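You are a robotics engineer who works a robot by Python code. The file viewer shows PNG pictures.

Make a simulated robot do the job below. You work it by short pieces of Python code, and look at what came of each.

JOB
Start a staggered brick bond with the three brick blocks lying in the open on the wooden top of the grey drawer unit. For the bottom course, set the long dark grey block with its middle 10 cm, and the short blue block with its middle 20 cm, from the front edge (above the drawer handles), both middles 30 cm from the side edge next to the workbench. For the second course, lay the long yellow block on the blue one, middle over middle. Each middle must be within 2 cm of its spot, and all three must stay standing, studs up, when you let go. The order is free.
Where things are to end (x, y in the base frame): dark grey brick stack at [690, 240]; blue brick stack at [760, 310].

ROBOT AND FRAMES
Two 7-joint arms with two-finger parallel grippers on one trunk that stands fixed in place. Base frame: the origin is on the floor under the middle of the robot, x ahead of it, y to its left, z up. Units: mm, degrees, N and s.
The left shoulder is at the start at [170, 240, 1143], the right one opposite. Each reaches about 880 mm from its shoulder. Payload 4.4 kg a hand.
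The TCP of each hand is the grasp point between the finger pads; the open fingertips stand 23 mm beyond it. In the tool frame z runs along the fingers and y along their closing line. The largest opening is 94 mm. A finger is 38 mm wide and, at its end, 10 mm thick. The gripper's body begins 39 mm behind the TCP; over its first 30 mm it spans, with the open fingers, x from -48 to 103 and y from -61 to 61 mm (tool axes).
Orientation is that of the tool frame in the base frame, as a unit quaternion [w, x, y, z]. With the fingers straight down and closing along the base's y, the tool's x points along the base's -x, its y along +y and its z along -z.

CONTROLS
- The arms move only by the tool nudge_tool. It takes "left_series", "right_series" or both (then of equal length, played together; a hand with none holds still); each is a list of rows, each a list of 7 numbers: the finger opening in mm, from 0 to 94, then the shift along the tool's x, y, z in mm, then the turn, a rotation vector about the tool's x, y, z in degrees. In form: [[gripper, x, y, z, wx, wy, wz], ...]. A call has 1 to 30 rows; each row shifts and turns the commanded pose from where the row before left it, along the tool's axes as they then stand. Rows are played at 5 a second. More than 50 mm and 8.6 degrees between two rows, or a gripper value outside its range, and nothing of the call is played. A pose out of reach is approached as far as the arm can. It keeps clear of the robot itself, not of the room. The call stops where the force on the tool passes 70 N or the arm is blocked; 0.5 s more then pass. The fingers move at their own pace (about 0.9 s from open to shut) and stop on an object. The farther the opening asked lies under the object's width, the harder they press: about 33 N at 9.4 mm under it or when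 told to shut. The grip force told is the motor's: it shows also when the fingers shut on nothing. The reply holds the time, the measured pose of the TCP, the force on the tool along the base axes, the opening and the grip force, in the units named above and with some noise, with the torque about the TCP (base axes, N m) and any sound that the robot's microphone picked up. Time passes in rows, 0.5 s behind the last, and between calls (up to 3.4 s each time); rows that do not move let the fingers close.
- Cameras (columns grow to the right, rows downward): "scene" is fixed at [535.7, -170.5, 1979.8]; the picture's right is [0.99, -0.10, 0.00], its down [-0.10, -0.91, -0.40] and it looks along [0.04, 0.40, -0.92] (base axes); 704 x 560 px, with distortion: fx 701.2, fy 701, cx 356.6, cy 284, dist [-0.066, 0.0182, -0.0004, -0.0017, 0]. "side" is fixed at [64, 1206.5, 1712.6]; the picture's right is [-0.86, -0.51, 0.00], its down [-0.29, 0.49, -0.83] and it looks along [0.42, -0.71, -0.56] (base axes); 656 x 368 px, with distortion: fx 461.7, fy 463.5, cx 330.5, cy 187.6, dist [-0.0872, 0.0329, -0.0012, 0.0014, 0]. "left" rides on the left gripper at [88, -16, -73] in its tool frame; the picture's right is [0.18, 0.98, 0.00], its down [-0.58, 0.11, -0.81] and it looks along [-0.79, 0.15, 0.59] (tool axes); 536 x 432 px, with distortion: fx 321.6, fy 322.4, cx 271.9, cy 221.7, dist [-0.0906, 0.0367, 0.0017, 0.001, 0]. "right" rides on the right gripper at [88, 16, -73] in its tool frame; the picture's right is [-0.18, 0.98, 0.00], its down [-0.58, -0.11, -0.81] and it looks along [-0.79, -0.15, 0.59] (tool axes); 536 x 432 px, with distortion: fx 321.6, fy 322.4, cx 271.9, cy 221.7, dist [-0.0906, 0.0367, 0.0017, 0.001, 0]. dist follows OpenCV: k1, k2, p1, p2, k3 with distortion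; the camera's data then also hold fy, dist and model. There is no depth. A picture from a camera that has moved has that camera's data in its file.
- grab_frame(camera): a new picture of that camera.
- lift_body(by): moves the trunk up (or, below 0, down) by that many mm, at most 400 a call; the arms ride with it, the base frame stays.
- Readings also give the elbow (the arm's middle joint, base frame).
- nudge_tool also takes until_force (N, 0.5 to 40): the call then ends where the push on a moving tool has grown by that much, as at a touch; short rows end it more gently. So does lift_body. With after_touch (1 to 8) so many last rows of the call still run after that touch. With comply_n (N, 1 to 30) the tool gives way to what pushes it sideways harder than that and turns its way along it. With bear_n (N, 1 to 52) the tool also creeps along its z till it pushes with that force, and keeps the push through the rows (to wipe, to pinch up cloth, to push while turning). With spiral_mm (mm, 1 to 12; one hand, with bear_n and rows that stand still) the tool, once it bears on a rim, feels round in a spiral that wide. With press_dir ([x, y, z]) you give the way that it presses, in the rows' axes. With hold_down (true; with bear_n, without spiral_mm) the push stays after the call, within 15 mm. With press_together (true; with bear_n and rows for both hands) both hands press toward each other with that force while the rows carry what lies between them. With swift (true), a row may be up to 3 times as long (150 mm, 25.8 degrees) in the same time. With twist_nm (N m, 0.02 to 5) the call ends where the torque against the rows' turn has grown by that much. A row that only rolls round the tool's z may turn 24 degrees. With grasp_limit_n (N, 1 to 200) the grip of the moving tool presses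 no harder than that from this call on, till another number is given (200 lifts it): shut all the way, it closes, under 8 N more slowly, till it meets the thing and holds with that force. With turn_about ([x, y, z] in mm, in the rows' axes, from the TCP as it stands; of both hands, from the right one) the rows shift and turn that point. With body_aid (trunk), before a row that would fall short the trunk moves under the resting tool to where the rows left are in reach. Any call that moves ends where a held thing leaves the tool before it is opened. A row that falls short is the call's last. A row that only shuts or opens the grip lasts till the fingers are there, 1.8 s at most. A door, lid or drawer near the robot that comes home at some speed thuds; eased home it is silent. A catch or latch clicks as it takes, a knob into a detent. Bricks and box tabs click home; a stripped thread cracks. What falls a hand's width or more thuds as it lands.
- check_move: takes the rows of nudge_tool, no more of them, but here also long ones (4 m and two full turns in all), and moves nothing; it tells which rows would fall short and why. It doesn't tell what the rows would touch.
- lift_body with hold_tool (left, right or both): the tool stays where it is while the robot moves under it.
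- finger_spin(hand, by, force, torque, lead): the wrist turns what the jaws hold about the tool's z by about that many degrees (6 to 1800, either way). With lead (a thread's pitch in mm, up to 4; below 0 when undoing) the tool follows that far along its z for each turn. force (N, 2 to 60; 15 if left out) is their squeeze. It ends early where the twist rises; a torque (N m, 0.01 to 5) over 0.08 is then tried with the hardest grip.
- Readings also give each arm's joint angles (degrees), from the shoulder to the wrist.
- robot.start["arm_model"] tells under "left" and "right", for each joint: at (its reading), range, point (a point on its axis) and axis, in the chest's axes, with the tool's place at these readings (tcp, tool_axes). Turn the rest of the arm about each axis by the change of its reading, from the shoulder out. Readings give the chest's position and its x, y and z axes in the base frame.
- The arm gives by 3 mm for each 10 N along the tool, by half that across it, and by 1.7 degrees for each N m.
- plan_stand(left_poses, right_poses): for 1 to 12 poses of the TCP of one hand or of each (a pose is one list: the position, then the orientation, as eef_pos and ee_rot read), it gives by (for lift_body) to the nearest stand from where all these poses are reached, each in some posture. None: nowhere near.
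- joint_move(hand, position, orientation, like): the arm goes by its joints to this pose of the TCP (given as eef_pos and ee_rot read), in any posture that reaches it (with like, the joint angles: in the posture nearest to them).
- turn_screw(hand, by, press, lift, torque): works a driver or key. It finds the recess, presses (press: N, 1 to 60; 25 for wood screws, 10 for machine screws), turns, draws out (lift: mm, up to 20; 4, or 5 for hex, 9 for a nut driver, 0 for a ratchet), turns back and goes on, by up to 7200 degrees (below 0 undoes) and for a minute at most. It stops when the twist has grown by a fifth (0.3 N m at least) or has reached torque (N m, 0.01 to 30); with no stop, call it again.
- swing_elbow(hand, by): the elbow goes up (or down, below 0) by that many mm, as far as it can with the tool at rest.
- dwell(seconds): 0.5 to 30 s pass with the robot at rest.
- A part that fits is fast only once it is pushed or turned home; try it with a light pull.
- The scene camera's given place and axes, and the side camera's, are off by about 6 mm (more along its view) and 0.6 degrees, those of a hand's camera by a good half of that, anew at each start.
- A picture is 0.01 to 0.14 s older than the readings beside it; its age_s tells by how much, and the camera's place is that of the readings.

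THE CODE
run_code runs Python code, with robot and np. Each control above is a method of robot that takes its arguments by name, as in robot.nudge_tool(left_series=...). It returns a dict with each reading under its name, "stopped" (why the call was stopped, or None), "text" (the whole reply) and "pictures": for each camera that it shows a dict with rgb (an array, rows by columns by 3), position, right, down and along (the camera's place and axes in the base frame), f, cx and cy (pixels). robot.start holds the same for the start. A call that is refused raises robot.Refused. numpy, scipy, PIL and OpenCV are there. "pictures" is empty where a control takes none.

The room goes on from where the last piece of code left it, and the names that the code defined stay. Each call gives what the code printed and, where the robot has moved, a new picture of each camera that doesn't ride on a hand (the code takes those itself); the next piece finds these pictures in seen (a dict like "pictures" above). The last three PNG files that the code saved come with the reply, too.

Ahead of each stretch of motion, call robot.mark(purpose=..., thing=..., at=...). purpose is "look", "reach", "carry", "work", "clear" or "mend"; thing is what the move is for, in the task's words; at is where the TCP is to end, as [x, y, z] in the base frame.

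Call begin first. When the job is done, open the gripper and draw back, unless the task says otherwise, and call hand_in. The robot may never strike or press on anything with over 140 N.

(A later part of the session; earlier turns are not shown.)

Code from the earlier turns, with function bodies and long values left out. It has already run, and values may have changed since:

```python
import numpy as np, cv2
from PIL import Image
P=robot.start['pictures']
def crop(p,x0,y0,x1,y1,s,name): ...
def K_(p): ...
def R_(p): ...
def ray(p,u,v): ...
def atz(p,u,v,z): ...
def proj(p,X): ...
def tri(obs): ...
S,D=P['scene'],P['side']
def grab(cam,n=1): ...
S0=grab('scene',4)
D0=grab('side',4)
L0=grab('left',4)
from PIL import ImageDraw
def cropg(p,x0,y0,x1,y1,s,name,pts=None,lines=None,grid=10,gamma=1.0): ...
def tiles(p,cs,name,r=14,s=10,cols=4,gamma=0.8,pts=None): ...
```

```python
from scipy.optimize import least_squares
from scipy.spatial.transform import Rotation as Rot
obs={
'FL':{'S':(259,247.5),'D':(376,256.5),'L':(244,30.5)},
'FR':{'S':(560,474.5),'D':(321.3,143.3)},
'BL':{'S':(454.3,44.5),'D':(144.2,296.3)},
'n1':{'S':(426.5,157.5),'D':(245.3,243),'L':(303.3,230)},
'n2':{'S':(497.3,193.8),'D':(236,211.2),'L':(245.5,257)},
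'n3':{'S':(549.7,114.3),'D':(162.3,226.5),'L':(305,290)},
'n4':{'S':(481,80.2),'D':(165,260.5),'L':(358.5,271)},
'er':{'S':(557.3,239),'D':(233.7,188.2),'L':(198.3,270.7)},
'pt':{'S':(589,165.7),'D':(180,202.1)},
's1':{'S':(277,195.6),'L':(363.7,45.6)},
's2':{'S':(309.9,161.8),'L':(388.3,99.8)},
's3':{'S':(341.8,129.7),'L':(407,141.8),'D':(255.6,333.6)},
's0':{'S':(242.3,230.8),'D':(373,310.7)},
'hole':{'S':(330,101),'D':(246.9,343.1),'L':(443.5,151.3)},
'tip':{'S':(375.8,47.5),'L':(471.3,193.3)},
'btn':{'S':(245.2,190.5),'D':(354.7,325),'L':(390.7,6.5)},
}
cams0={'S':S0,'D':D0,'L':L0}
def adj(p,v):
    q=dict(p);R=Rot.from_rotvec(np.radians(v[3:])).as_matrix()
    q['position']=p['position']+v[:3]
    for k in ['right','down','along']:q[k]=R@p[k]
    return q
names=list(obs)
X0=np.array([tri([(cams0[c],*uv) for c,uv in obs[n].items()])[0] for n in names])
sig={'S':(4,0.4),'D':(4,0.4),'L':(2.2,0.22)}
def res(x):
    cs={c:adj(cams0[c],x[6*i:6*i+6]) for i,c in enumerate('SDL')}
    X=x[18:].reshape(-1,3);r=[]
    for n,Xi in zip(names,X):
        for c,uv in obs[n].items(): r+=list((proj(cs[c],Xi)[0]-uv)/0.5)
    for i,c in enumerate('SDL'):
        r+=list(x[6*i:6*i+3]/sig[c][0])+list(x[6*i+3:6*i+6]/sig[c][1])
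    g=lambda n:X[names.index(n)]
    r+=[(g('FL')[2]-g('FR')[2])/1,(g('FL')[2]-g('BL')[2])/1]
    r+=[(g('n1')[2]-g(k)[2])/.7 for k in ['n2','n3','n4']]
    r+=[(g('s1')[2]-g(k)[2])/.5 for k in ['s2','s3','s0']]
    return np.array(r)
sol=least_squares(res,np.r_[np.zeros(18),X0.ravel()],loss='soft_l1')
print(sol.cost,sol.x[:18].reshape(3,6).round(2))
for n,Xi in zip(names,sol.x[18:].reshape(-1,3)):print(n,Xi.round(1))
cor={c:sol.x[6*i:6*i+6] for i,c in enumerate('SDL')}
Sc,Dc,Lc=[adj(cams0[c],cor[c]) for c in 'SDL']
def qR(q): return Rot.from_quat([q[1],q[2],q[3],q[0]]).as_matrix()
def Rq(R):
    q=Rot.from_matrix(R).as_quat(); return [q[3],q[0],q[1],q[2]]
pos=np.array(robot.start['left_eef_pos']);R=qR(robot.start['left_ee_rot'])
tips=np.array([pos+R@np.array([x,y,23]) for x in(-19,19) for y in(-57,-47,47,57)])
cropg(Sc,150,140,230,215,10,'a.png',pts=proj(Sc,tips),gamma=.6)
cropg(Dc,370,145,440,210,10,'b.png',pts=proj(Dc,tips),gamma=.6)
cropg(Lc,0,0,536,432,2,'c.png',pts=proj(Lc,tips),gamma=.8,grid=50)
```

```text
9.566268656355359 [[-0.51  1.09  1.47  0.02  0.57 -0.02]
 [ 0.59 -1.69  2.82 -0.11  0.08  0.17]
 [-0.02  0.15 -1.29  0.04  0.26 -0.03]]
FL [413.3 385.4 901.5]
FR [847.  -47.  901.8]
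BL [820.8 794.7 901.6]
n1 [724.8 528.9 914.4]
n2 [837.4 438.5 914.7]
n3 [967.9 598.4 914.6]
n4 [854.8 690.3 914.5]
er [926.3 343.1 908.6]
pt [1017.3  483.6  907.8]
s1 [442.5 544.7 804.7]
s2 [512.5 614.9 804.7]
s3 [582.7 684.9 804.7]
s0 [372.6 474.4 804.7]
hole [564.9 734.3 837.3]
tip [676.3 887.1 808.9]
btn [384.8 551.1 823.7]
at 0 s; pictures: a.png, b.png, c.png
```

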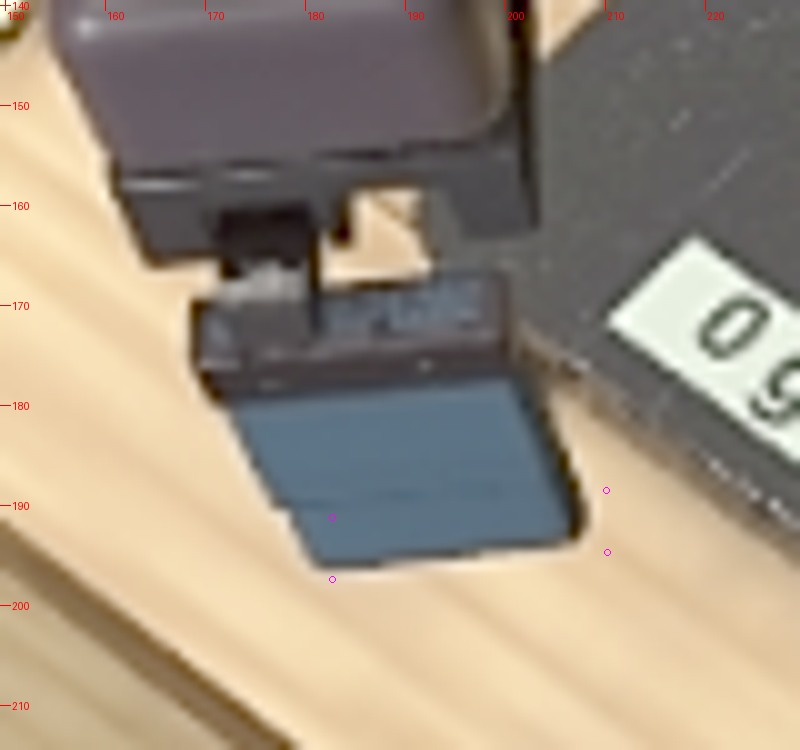

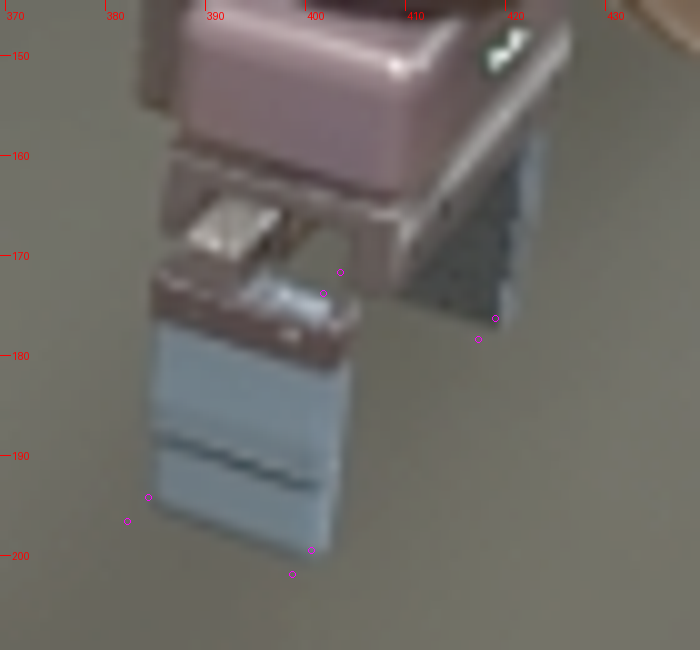

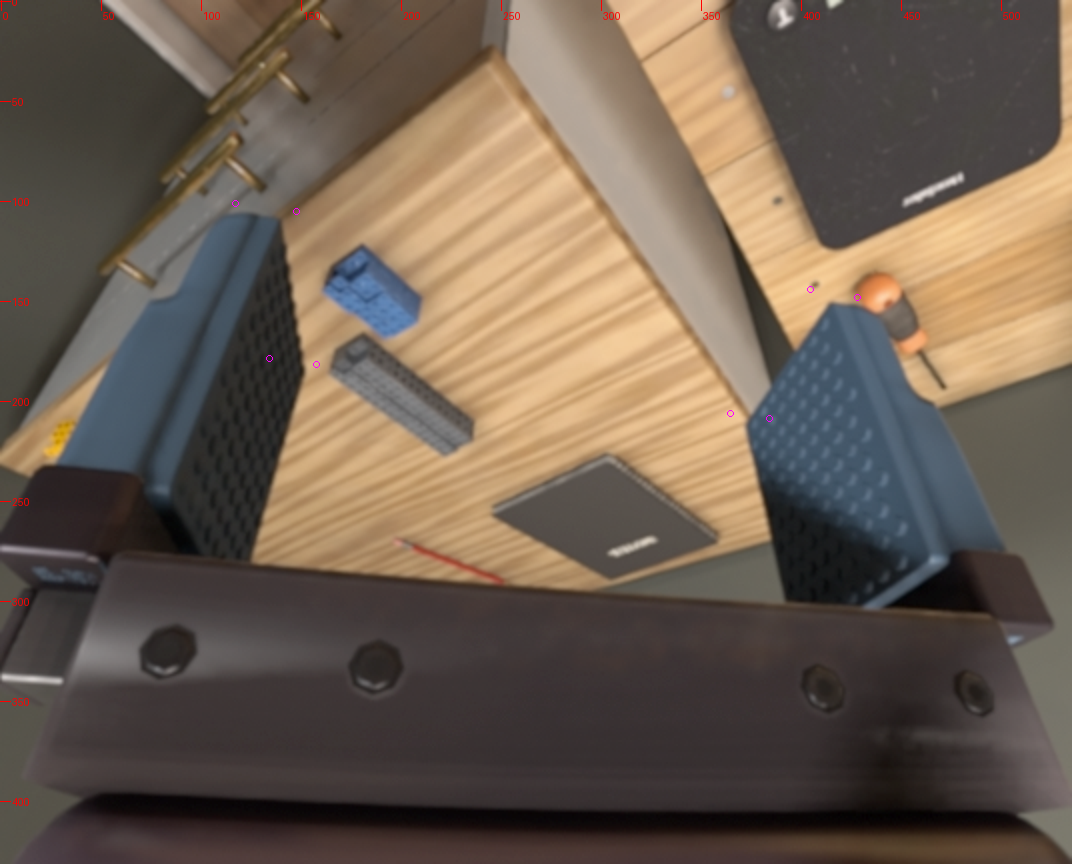

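```python
def res2(x):
    r=list(res(x[:-2]))
    cs={c:adj(cams0[c],x[6*i:6*i+6]) for i,c in enumerate('SDL')}
    zt,yo=x[-2:]
    T=lambda a,b:pos+R@np.array([a,b,zt])
    for c,X,uv in [('S',T(19,-yo),(180.7,196.4)),('S',T(-19,-yo),(207.8,193.7)),('D',T(-19,yo),(384.3,195.3)),('D',T(19,yo),(402,200.7)),('D',T(19,-yo+8),(419.7,177.3)),
                   ('L',T(-19,-yo+8),(152,187)),('L',T(19,-yo+8),(139,107.5)),('L',T(-19,yo-8),(373,213)),('L',T(19,yo-8),(415,151))]:
        r+=list((proj(cs[c],X)[0]-uv)/(0.7 if c!='L' else 2.5))
    r+=[(zt-22)/1.5,(yo-57)/1.5]
    return np.array(r)
sol=least_squares(res2,np.r_[sol.x,22,57],loss='soft_l1')
print(sol.cost,sol.x[:18].reshape(3,6).round(2),sol.x[-2:],res2(sol.x)[-20:].round(1))
LM=dict(zip(names,sol.x[18:-2].reshape(-1,3)))
for n in ['FL','FR','BL','n1','s1']:print(n,LM[n].round(1))
cor={c:sol.x[6*i:6*i+6] for i,c in enumerate('SDL')}
Sc,Dc,Lc=[adj(cams0[c],cor[c]) for c in 'SDL']
ZT=LM['FL'][2]
print('grey')
for nm,o in [('far-left top',[(Sc,424.3,214),(Dc,279.5,217.5),(Lc,236,219.5)]),('far-right top',[(Sc,439.3,223),(Dc,278.3,210.3),(Lc,222,228.5)]),
 ('near-left bot',[(Sc,378.5,271),(Dc,324,217.3),(Lc,181,165.5)]),('near-right bot',[(Sc,393.5,281.7),(Lc,167,174.5)]),('near-right top',[(Sc,393.7,276.5),(Dc,322,204.3),(Lc,163.5,186)]),('far-left bot',[(Dc,280.5,224.3),(Lc,236.5,210)])]:
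    print(nm,tri(o))
print('blue')
for nm,o in [('far-left top',[(Sc,353,245.3),(Dc,327.3,222.5),(Lc,208.5,160.5)]),('far-right top',[(Sc,367.5,257),(Dc,326,216.7),(Lc,191.5,169.5)]),
 ('near-left bot',[(Sc,332,274.5),(Dc,348,226.5),(Lc,180.5,121)]),('near-right bot',[(Sc,347,285.5),(Lc,165,132.5)]),('near-right top',[(Sc,346.7,280.3),(Dc,345,213),(Lc,160.5,145)]),('far-left bot',[(Dc,328.7,230),(Lc,210.5,148.5)])]:
    print(nm,tri(o))
cropg(Sc,445,330,530,430,10,'a.png',gamma=1.5)
cropg(Dc,300,145,340,190,20,'b.png',gamma=1.5,grid=5)
```

```text
13.486680605837728 [[ 0.31  1.74  2.44 -0.08  0.44 -0.03]
 [ 3.25  0.12  1.81 -0.11  0.11  0.23]
 [ 1.94 -0.22 -5.36  0.12  0.08  0.02]] [21.56373406 56.50345019] [-0.3 -0.2  0.3 -0.2 -0.1  0.1 -1.9  0.1 -0.4 -0.2 -0.3 -0.1 -0.2  0.3
 -0.4 -0.3  0.2 -0.5 -0.3 -0.3]
FL [416.3 385.7 898.3]
FR [851.8 -47.6 898.6]
BL [825.  796.4 898.4]
n1 [728.6 529.8 911.4]
s1 [445.7 545.2 801.2]
grey
far-left top (array([706.3, 407.8, 921.7]), [0.3, 1.2, 1.1])
far-right top (array([727.9, 385.9, 925.9]), [0.5, 0.8, 0.6])
near-left bot (array([616.5, 318.3, 900.6]), [0.4, 0.5, 0.7])
near-right bot (array([639.1, 296.1, 900.8]), [0.2, 0.2])
near-right top (array([638.1, 295.5, 924.2]), [0.4, 0.8, 0.5])
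far-left bot (array([706. , 407.5, 899.7]), [0.8, 0.8])
blue
far-left top (array([578.5, 359.7, 924.2]), [1.1, 1.9, 1.3])
far-right top (array([599.3, 336.4, 922.1]), [0.3, 0.7, 0.6])
near-left bot (array([537.3, 320. , 901.2]), [0.4, 0.3, 0.5])
near-right bot (array([560.7, 298.3, 899.4]), [0.1, 0.1])
near-right top (array([560.5, 297.3, 924. ]), [0.2, 0.4, 0.4])
far-left bot (array([577.1, 358.9, 899.5]), [0.7, 0.7])
at 0 s; pictures: a.png, b.png
```

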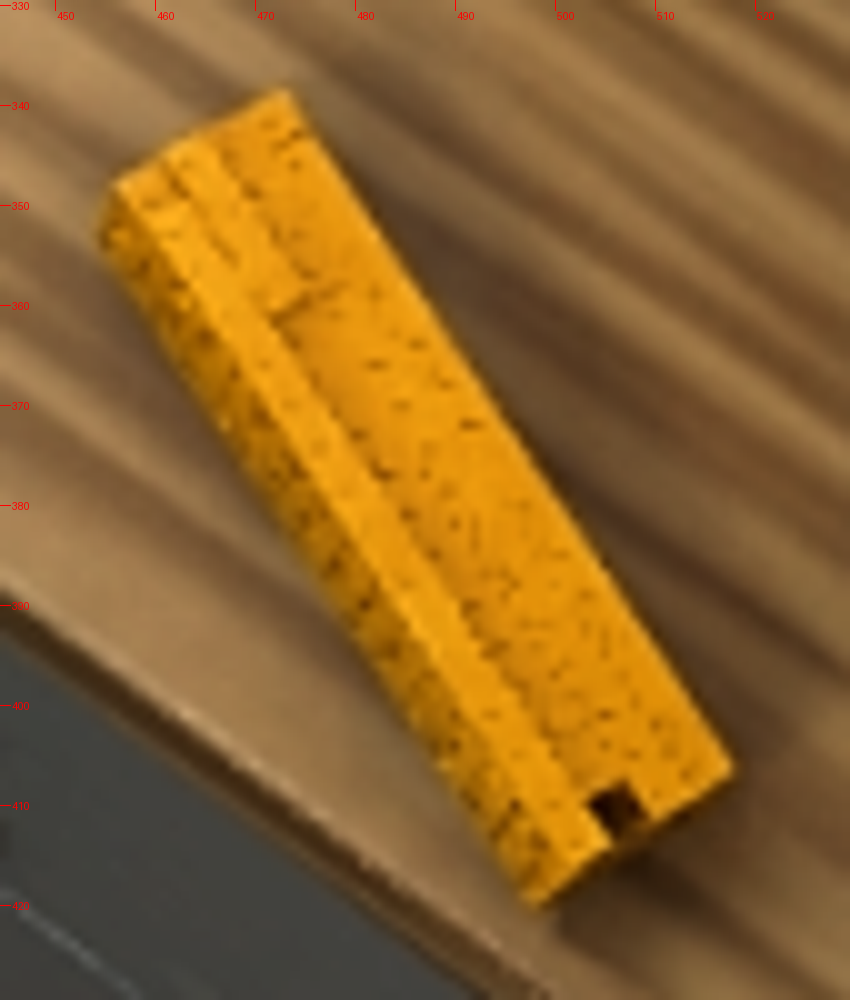

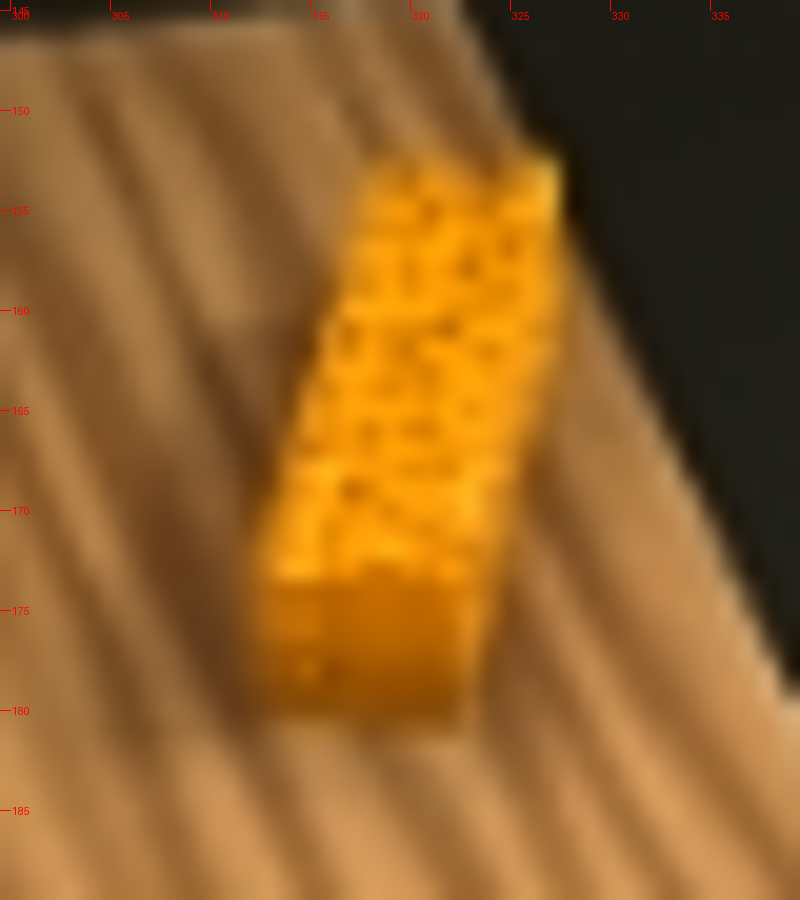

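```python
ys=[[(Sc,456,347.7),(Dc,322.7,173.3)],[(Sc,473,338),(Dc,312.3,173)],[(Sc,518.3,406.7),(Dc,318,152.3)],[(Sc,499,420),(Dc,327.5,152.2)],[(Sc,454,353.5),(Dc,322.7,181.3)]]
Y=[tri(o) for o in ys]
for y in Y:print(y)
Yc=np.array([atz(Sc,*o[0][1:],926) for o in ys[:4]]);print(Yc.round(1),Yc.mean(0))
d=(Yc[0]+Yc[1]-Yc[2]-Yc[3])/2;print(np.linalg.norm(d),np.degrees(np.arctan2(d[1],d[0])),np.linalg.norm(Yc[0]-Yc[1]))
G=np.array([[706.2,407.7],[728,385.9],[616.5,318.3],[638.8,295.9]]);print(G.mean(0),(G[0]+G[1]-G[2]-G[3])/2)
B=np.array([[577.6,359.2],[599.5,336.8],[537.5,320],[560.6,297.8]]);print(B.mean(0),(B[0]+B[1]-B[2]-B[3])/2)
ef=(LM['FR']-LM['FL'])[:2];ef/=np.linalg.norm(ef);es=(LM['BL']-LM['FL'])[:2];es/=np.linalg.norm(es)
print(ef,es,[ (LM['FL'][:2]+300*ef+k*es).round(1) for k in(100,200)])
def Rdown(yaw,tilt=0):
    # yaw: heading of tool -x
    return Rot.from_euler('z',yaw,degrees=True).as_matrix()@Rot.from_euler('y',-tilt,degrees=True).as_matrix()@np.diag([-1.,1,-1])
def pose(p,yaw,tilt=0): return list(map(float,p))+Rq(Rdown(yaw,tilt))
for nm,p,yaw in [('grey',(672,352,925),45),('blue',(569,328,925),45),('gt',(693,242,925),45),('bt',(763,312,925),45),('yt',(763,312,950),45),('y',(748,90,925),114),('y2',(748,90,925),-66),('yt2',(763,312,950),-135)]:
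    print(nm,robot.plan_stand(left_poses=[pose(p,yaw)])['text'])
```

```text
(array([719.4, 160.2, 929.1]), [1.0, 1.0])
(array([749.4, 173.8, 927.7]), [0.7, 0.7])
(array([800.6,  56.6, 929.6]), [0.3, 0.3])
(array([769.7,  40.5, 930.4]), [2.9, 2.9])
(array([719.8, 160.3, 898.8]), [1.2, 1.2])
[[720.9 161.7 926. ]
 [750.5 174.7 926. ]
 [801.2  57.2 926. ]
 [767.9  40.2 926. ]] [760.11405995 108.44837611 926.        ]
129.07311522868778 112.23782714465075 32.29573253426753
[672.375 351.95 ] [89.45 89.7 ]
[568.8  328.45] [39.5 39.1]
[ 0.70888692 -0.70532215] [0.70538722 0.70882217] [array([699.5, 245. ]), array([770. , 315.8])]
grey by: 0.0
blue by: 0.0
gt by: 0.0
bt by: -100.0
yt by: -100.0
y by: -100.0
y2 by: -100.0
yt2 by: -100.0
at 0 s; pictures: scene, side
```

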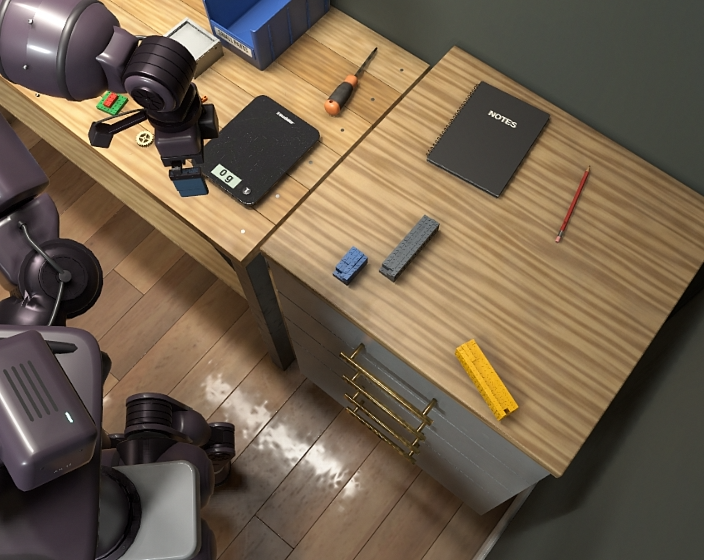

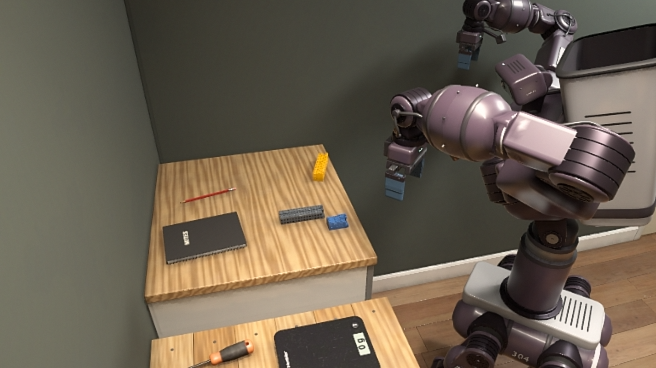

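```python
def rows_from(p0,R0,poses):
    rows=[];p=np.array(p0,float);Rr=R0
    for g,q,Rn in poses:
        q=np.array(q,float)
        rows.append([float(g)]+list(map(float,Rr.T@(q-p)))+list(map(float,np.degrees(Rot.from_matrix(Rr.T@Rn).as_rotvec()))))
        p,Rr=q,Rn
    return rows
st=robot.start
p0=np.array(st['left_eef_pos']);R0=qR(st['left_ee_rot'])
seq=[(60,(672,352,1000),Rdown(45)),(60,(672,352,926),Rdown(45)),(60,(693,242,970),Rdown(45)),(60,(693,242,926),Rdown(45)),(60,(569,328,990),Rdown(45)),(60,(569,328,926),Rdown(45)),(60,(763,312,980),Rdown(45)),(60,(763,312,926),Rdown(45)),(60,(763,312,990),Rdown(45)),(60,(760,108,990),Rdown(112)),(60,(760,108,926),Rdown(112)),(60,(763,312,990),Rdown(45)),(60,(763,312,950),Rdown(45))]
r=robot.check_move(left_series=rows_from(p0,R0,seq));print(r['text'])
for hand in['left','right']:
  for nm,p,yaw in [('y',(760,108,925),112),('y2',(760,108,925),-68),('yt',(763,312,950),45),('yt2',(763,312,950),-135)]:
    print(hand,nm,robot.plan_stand(**{hand+'_poses':[pose(p,yaw)]})['text'])
```

```text
every row is in reach
left y by: -100.0
left y2 by: -100.0
left yt by: -100.0
left yt2 by: -100.0
right y by: -100.0
right y2 by: -100.0
right yt by: None
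right yt2 by: None
at 0 s; pictures: scene, side
```

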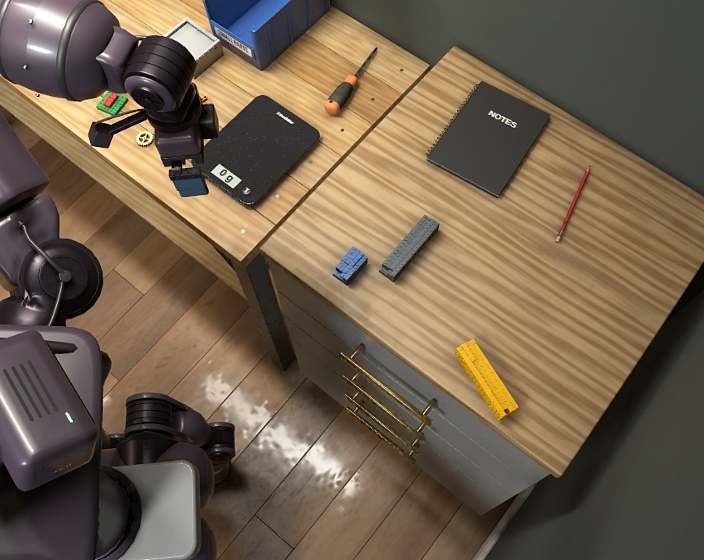

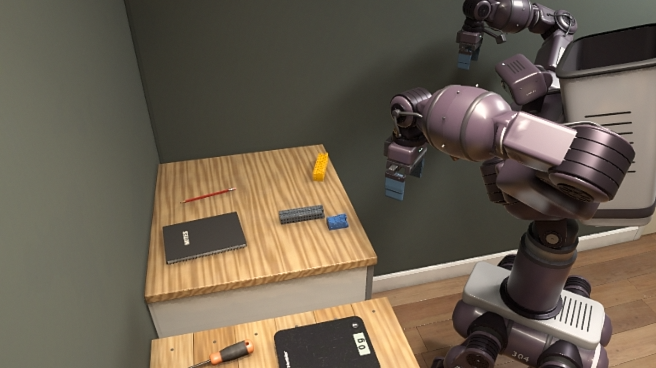

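```python
AM=robot.start['arm_model']['left']
CP=np.array(st['chest position']);CA=np.array(st['chest axes']).T
def fk(q,CP=CP,CA=CA):
    Rr=np.eye(3);t=np.zeros(3);pts=[]
    for i in range(7):
        a=np.array(AM['axis'][i]);c=np.array(AM['point'][i])
        pts.append(CP+CA@(Rr@c+t))
        Ri=Rot.from_rotvec(a/np.linalg.norm(a)*np.radians(q[i]-AM['at'][i])).as_matrix()
        t=Rr@(c-Ri@c)+t;Rr=Rr@Ri
    return CP+CA@(Rr@np.array(AM['tcp'])+t),CA@Rr@np.array(AM['tool_axes']).T,pts
print(fk(AM['at'])[:2])
rg=np.array(AM['range'])
def ik(p,Rn,q0):
    def f(q):
        a,b,_=fk(q);return np.r_[a-p,200*Rot.from_matrix(b.T@Rn).as_rotvec(),0.01*(q-q0)]
    s=least_squares(f,np.clip(q0,rg[:,0]+.1,rg[:,1]-.1),bounds=(rg[:,0],rg[:,1]));return s.x,np.linalg.norm(s.fun[:6])
q=np.array(AM['at'])
for g,p,Rn in seq:
    q,e=ik(np.array(p,float),Rn,q);print(p,q.round(0),round(e,2),fk(q)[2][3].round(0))
```

```text
(array([ 358.1473,  403.9   , 1171.6831]), array([[-1.0000225e+00,  3.8880000e-04,  9.3100000e-05],
       [ 4.0000000e-04,  1.0000000e+00,  2.0000000e-04],
       [-9.3100000e-05,  1.6980000e-04, -1.0000225e+00]]))
(672, 352, 1000) [ 89.  81. -64. 100.  94. -87.  84.] 0.0 [ 385.  546. 1175.]
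(672, 352, 926) [ 83.  79. -67.  99.  90. -80.  85.] 0.0 [ 389.  545. 1146.]
(693, 242, 970) [ 92.  68. -67.  98.  90. -88.  96.] 0.0 [ 451.  490. 1146.]
(693, 242, 926) [ 89.  66. -68.  97.  87. -84.  96.] 0.0 [ 451.  488. 1126.]
(569, 328, 990) [ 86.  92. -65. 121.  95. -82.  96.] 0.0 [ 330.  575. 1200.]
(569, 328, 926) [ 81.  89. -69. 121.  88. -76.  97.] 0.0 [ 339.  574. 1175.]
(763, 312, 980) [ 95.  66. -69.  79.  91. -88.  79.] 0.0 [ 459.  480. 1154.]
(763, 312, 926) [ 91.  64. -70.  78.  89. -83.  79.] 0.0 [ 461.  478. 1130.]
(763, 312, 990) [ 95.  67. -68.  79.  92. -89.  79.] 0.0 [ 459.  480. 1158.]
(760, 108, 990) [102.  47. -70.  77.  89. -91. 165.] 0.0 [ 526.  364. 1148.]
(760, 108, 926) [ 98.  45. -72.  76.  86. -86. 164.] 0.0 [ 525.  362. 1116.]
(763, 312, 990) [ 95.  66. -68.  79.  92. -89.  79.] 0.0 [ 459.  480. 1157.]
(763, 312, 950) [ 92.  65. -69.  79.  90. -85.  79.] 0.0 [ 460.  479. 1140.]
at 0 s; pictures: none, as the robot has not moved
```

```python
from scipy.spatial.transform import Slerp
from scipy.interpolate import BSpline
last=robot.start
def cur(): return np.array(last['left_eef_pos'],float),qR(last['left_ee_rot'])
def path(ctrl,Rend,g0,g1,vmax=40,wmax=7.5,rot=(0,1),gw=(0,1),nmin=4,start=None):
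    p0,R0=start or cur()
    C=np.array([p0]+[np.array(c,float) for c in ctrl]);k=min(3,len(C)-1)
    kn=np.r_[np.zeros(k),np.linspace(0,1,len(C)-k+1),np.ones(k)]
    pts=BSpline(kn,C,k)(np.linspace(0,1,400));s=np.r_[0,np.cumsum(np.linalg.norm(np.diff(pts,axis=0),axis=1))]
    sl=Slerp([0,1],Rot.from_matrix([R0,Rend]))
    for n in range(nmin,31):
        t=np.arange(1,n+1)/n;u=0.75*(3*t**2-2*t**3)+0.25*t
        ps=np.array([np.interp(u*s[-1],s,pts[:,i]) for i in range(3)]).T
        w=np.clip((t-rot[0])/(rot[1]-rot[0]),0,1);w=0.5*(3*w**2-2*w**3)+0.5*w
        gg=g0+(g1-g0)*np.clip((t-gw[0])/(gw[1]-gw[0]),0,1)
        poses=[(gg[i],ps[i],sl(w[i]).as_matrix()) for i in range(n)]
        rows=np.array(rows_from(p0,R0,poses))
        if np.linalg.norm(rows[:,1:4],axis=1).max()<=vmax and np.linalg.norm(rows[:,4:],axis=1).max()<=wmax:break
    return rows.tolist(),poses
def go(rows,**kw):
    global last
    r=robot.nudge_tool(left_series=rows,**kw);last=r
    p,Rr=cur()
    print('t',r['time_s'],'stopped',r['stopped'],'pos',p,'yaw',round(np.degrees(np.arctan2(-Rr[1,0],-Rr[0,0])),1),'z',Rr[:,2].round(3),'F',r['left_contact_force'],'w',r['left_width'],r['left_gripper_force'],'q',r['left_joint angles'])
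    for l in r['text'].split('\n'):
        if 'sound' in l.lower() or 'short' in l.lower():print(l)
    return r
GC=np.array([672.0,351.8])
rows,poses=path([(560,372,1120),(GC[0],GC[1],1060),(GC[0],GC[1],990)],Rdown(45),94,64,rot=(0,.85),gw=(.2,.7))
print(len(rows),robot.check_move(left_series=rows)['text'])
robot.mark(purpose='reach',thing='long dark grey block',at=[672,352,927])
r=go(rows)
L1=grab('left',2)
def boxlines(c,yaw,L,W,z0,z1):
    e=np.array([np.cos(np.radians(yaw)),np.sin(np.radians(yaw))]);n=np.array([-e[1],e[0]])
    cs=[np.array(c)+a*L/2*e+b*W/2*n for a,b in[(1,1),(1,-1),(-1,-1),(-1,1)]]
    Ls=[]
    for i in range(4):
        Ls+=[(np.r_[cs[i],z],np.r_[cs[(i+1)%4],z]) for z in(z0,z1)]+[(np.r_[cs[i],z0],np.r_[cs[i],z1])]
    return Ls
def ov(p,boxes):
    out=[]
    for b in boxes:
        for A,B_ in boxlines(*b):
            q=proj(p,np.linspace(A,B_,6));out+=[(q[i],q[i+1]) for i in range(5)]
    return out
cropg(L1,0,0,536,432,2,'a.png',lines=ov(L1,[(GC,45,127,32,899,924)]),grid=50,gamma=.8)
```

```text
14 every row is in reach
t 3.3 stopped None pos [672.  349.8 988.8] yaw 44.5 z [ 0.002  0.005 -1.   ] F [0.4, 0.2, 0.5] w 64.0 0.0 q [72.5, 74.5, -41.0, 99.2, 85.1, -97.9, 84.1]
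at 3 s; pictures: scene, side, a.png
```

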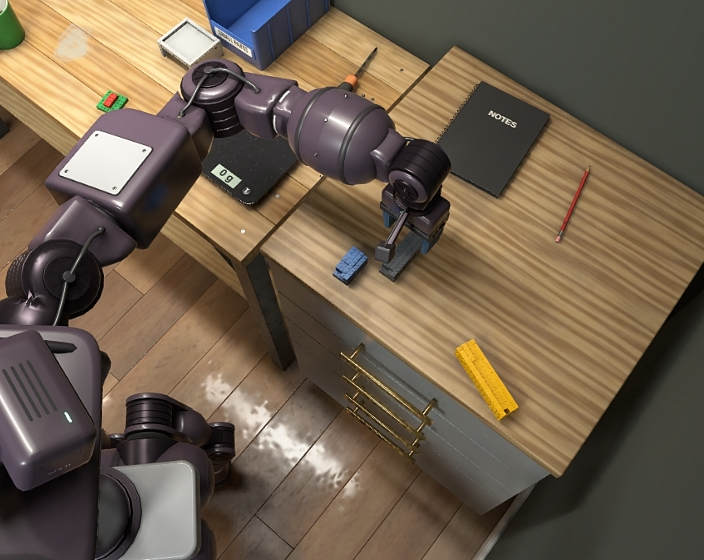

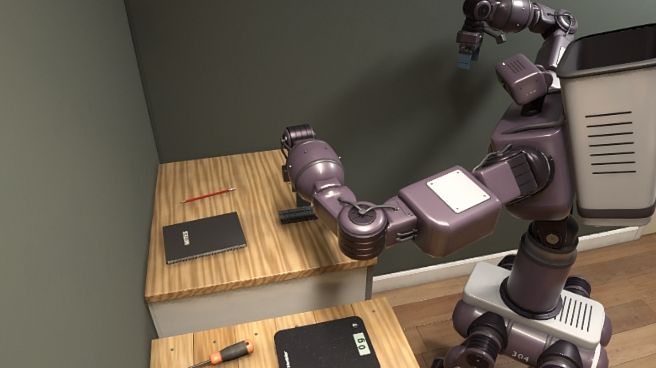

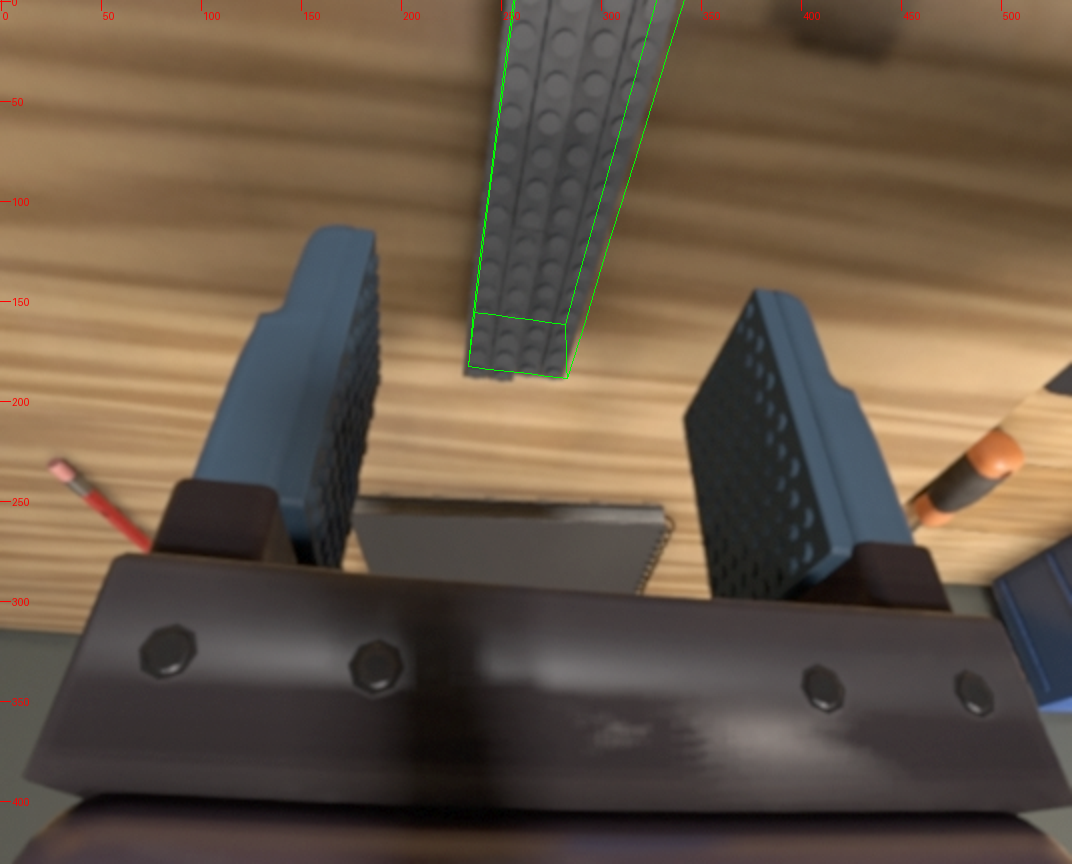

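```python
# left camera correction, carried in the tool frame
Rs=qR(st['left_ee_rot'])
cl_t=Rs.T@cor['L'][:3];cl_r=Rs.T@cor['L'][3:]
def Lfix(p):
    Rr=cur()[1];return adj(p,np.r_[Rr@cl_t,Rr@cl_r])
L1c=Lfix(L1)
for uv in[(231,187),(282.5,188.5),(251,0),(327,0)]:print(atz(L1c,*uv,924).round(1),atz(L1,*uv,924).round(1))
rows,poses=path([(673.2,351.6,927.5)],Rdown(45),64,64,vmax=22)
rows+=[[20,0,0,0,0,0,0]]
r=go(rows)
L2=grab('left',1);cropg(L2,0,0,536,432,2,'a.png',grid=50,gamma=.8)
```

```text
[728.8 384.3 924. ] [732.  387.4 924. ]
[703.7 403.7 924. ] [705.8 407.6 924. ]
[655.8 309.8 924. ] [655.9 309.8 924. ]
[632.7 325.8 924. ] [631.9 326.4 924. ]
t 5.4 stopped None pos [673.2 352.4 929.5] yaw 45.2 z [-0.001 -0.003 -1.   ] F [0.6, -0.3, 0.0] w 20.4 0.0 q [67.6, 72.3, -42.5, 97.8, 81.2, -92.5, 83.4]
at 5 s; pictures: scene, side, a.png
```

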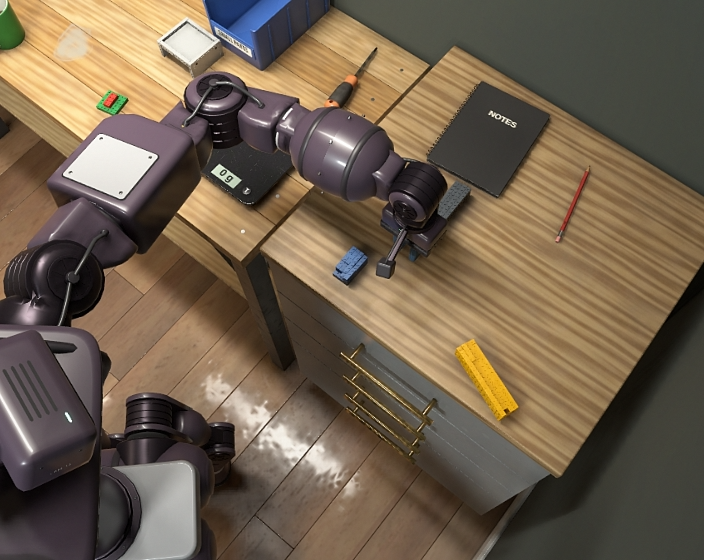

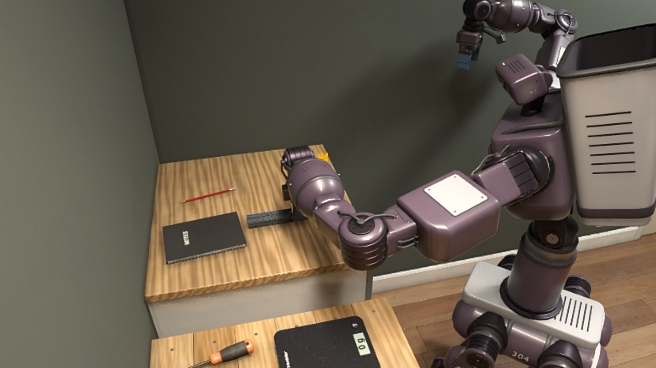

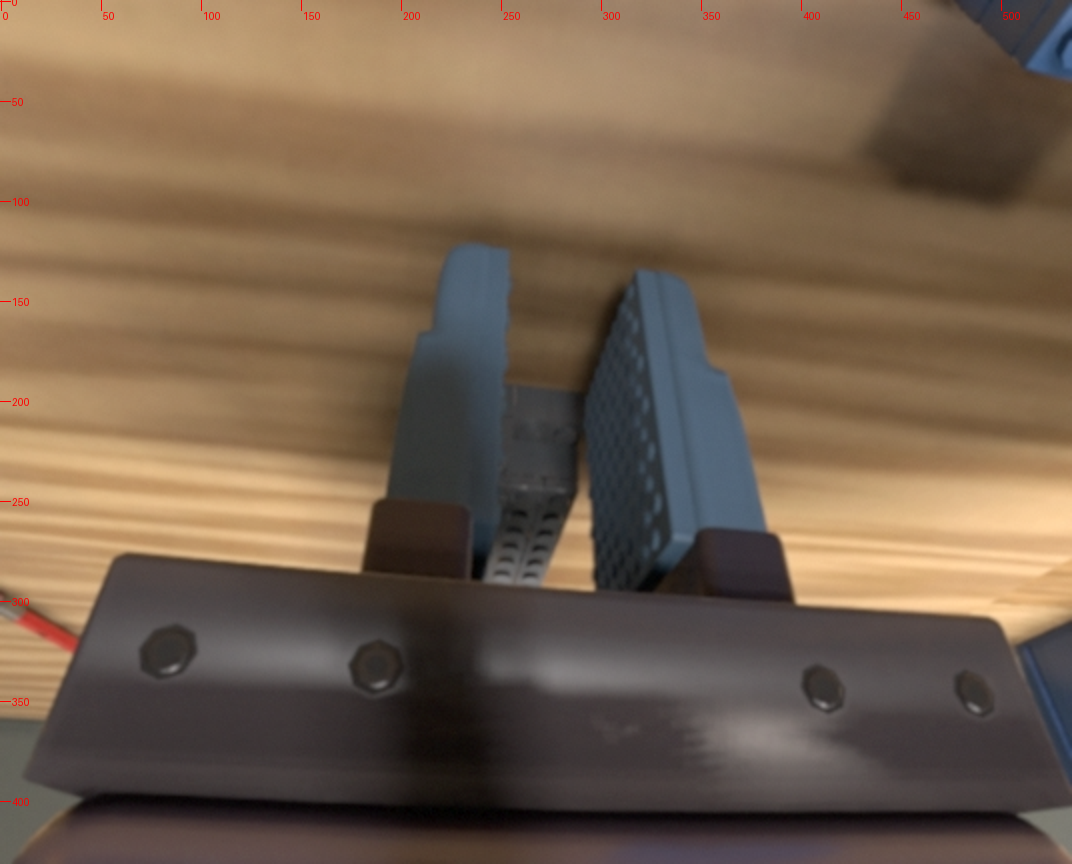

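```python
print(r['text'])
S1=adj(grab('scene',4),cor['S']);D1=adj(grab('side',4),cor['D']);L2=Lfix(grab('left',3))
cropg(S1,390,160,500,270,9,'a.png',gamma=.7)
cropg(D1,230,190,320,245,12,'b.png',gamma=.7)
cropg(L2,200,160,340,310,7,'c.png',gamma=.6)
```

```text
time_s: 5.4
left_eef_pos: [673.2, 352.4, 929.5]
left_ee_rot: [-0.001, -0.384, 0.923, -0.001]
left_contact_force: [0.6, -0.3, 0.0]
left_torque: [-0.01, 0.0, 0.01]
left_width: 20.4
left_gripper_force: 0.0
left_joint angles: [67.6, 72.3, -42.5, 97.8, 81.2, -92.5, 83.4]
left_elbow: [383.7, 543.2, 1079.5]
right_eef_pos: [444.7, -337.9, 1211.8]
right_ee_rot: [0.0, -0.001, 1.0, 0.0]
right_contact_force: [-0.3, -0.3, -0.3]
right_torque: [0.03, 0.03, 0.03]
right_width: 94.1
right_gripper_force: 0.1
right_joint angles: [38.6, 114.2, 15.1, 125.7, 127.6, -100.0, 50.0]
right_elbow: [212.3, -576.3, 1296.6]
left joints allow a turn about the tool's z of: [250.0, -90.0]
trunk travel left (down, up): [-150.0, 238.0]
chest position: [124.4, 0.3, 1143.1]
chest axes: [[0.9315, 0.0, -0.3639], [0.0, 1.0, 0.0], [0.3639, 0.0, 0.9315]]
at 5 s; pictures: a.png, b.png, c.png
```

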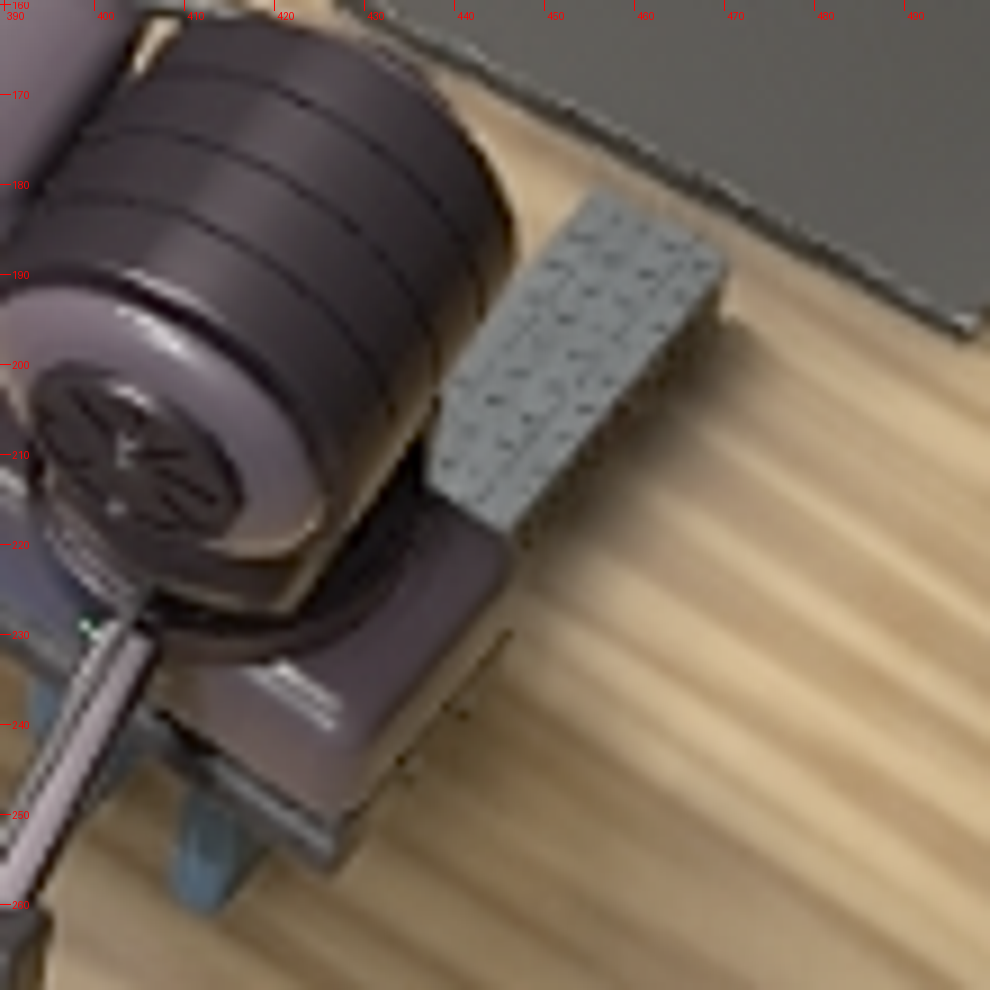

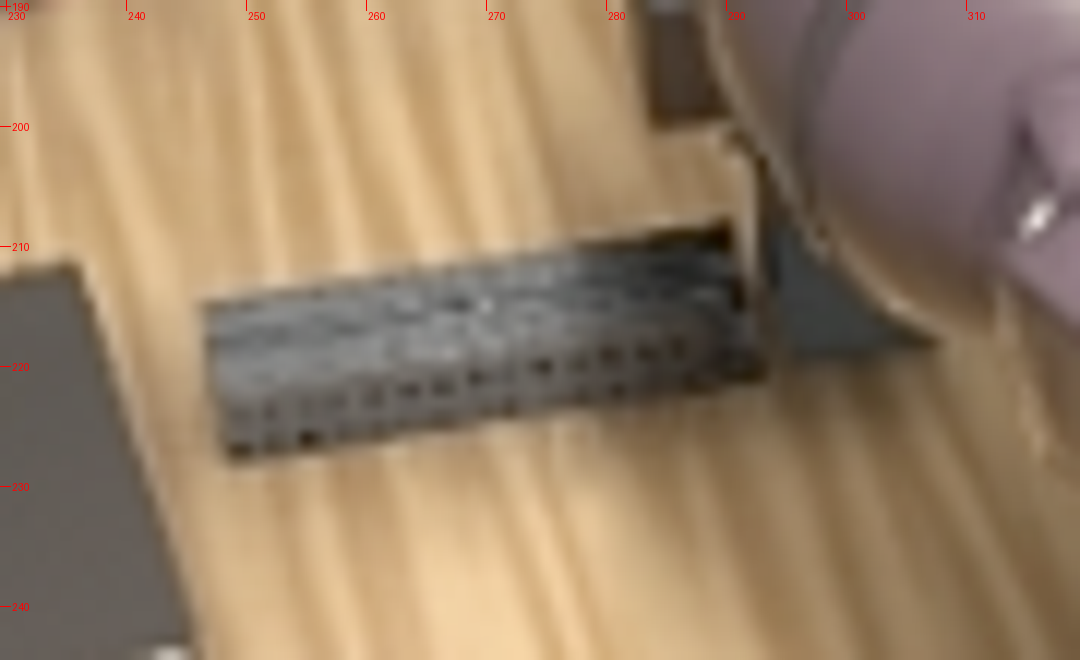

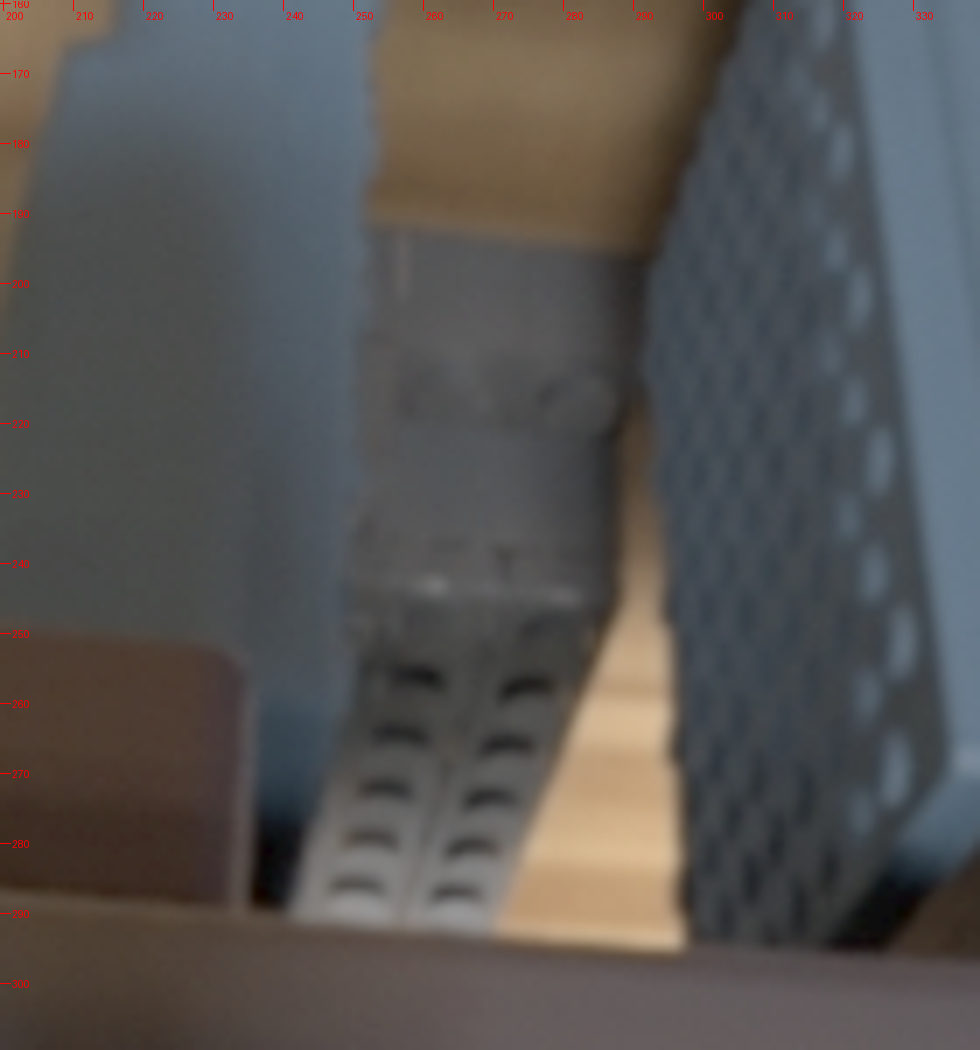

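```python
a=tri([(S1,455.5,180),(D1,247.3,221.5)]);b=tri([(S1,470.8,188.3),(D1,245.8,214.5)]);print(a,b)
print('far-left bot',atz(D1,248.3,228.3,899.5).round(1),'near-left bot',atz(D1,293.5,221.3,899.5).round(1))
print('near bottom edge (hand cam)',atz(L2,253,191,899.5).round(1),atz(L2,290,195,899.5).round(1))
GC2=np.array([672.4,352])+88*np.array([.7071,.7071])
cropg(S1,390,160,500,270,9,'a.png',gamma=.7,lines=ov(S1,[(GC2,45,127,32,899.5,924.5)]))
cropg(D1,230,190,320,245,12,'b.png',gamma=.7,lines=ov(D1,[(GC2,45,127,32,899.5,924.5)]))
cropg(L2,200,160,340,310,7,'c.png',gamma=.6,lines=ov(L2,[(GC2,45,127,32,899.5,924.5)]))
print(GC2, np.abs(S1['rgb'][80:160,440:550].astype(int)-S0['rgb'][80:160,440:550]).mean())
```

```text
(array([771.1, 469.4, 923.6]), [0.7, 0.7]) (array([794.1, 448.4, 925.1]), [0.1, 0.1])
far-left bot [771.6 469.1 899.5] near-left bot [681.5 378.  899.5]
near bottom edge (hand cam) [693.6 366.2 899.5] [681.2 377.9 899.5]
[734.6248 414.2248] 4.413371212121212
at 5 s; pictures: a.png, b.png, c.png
```

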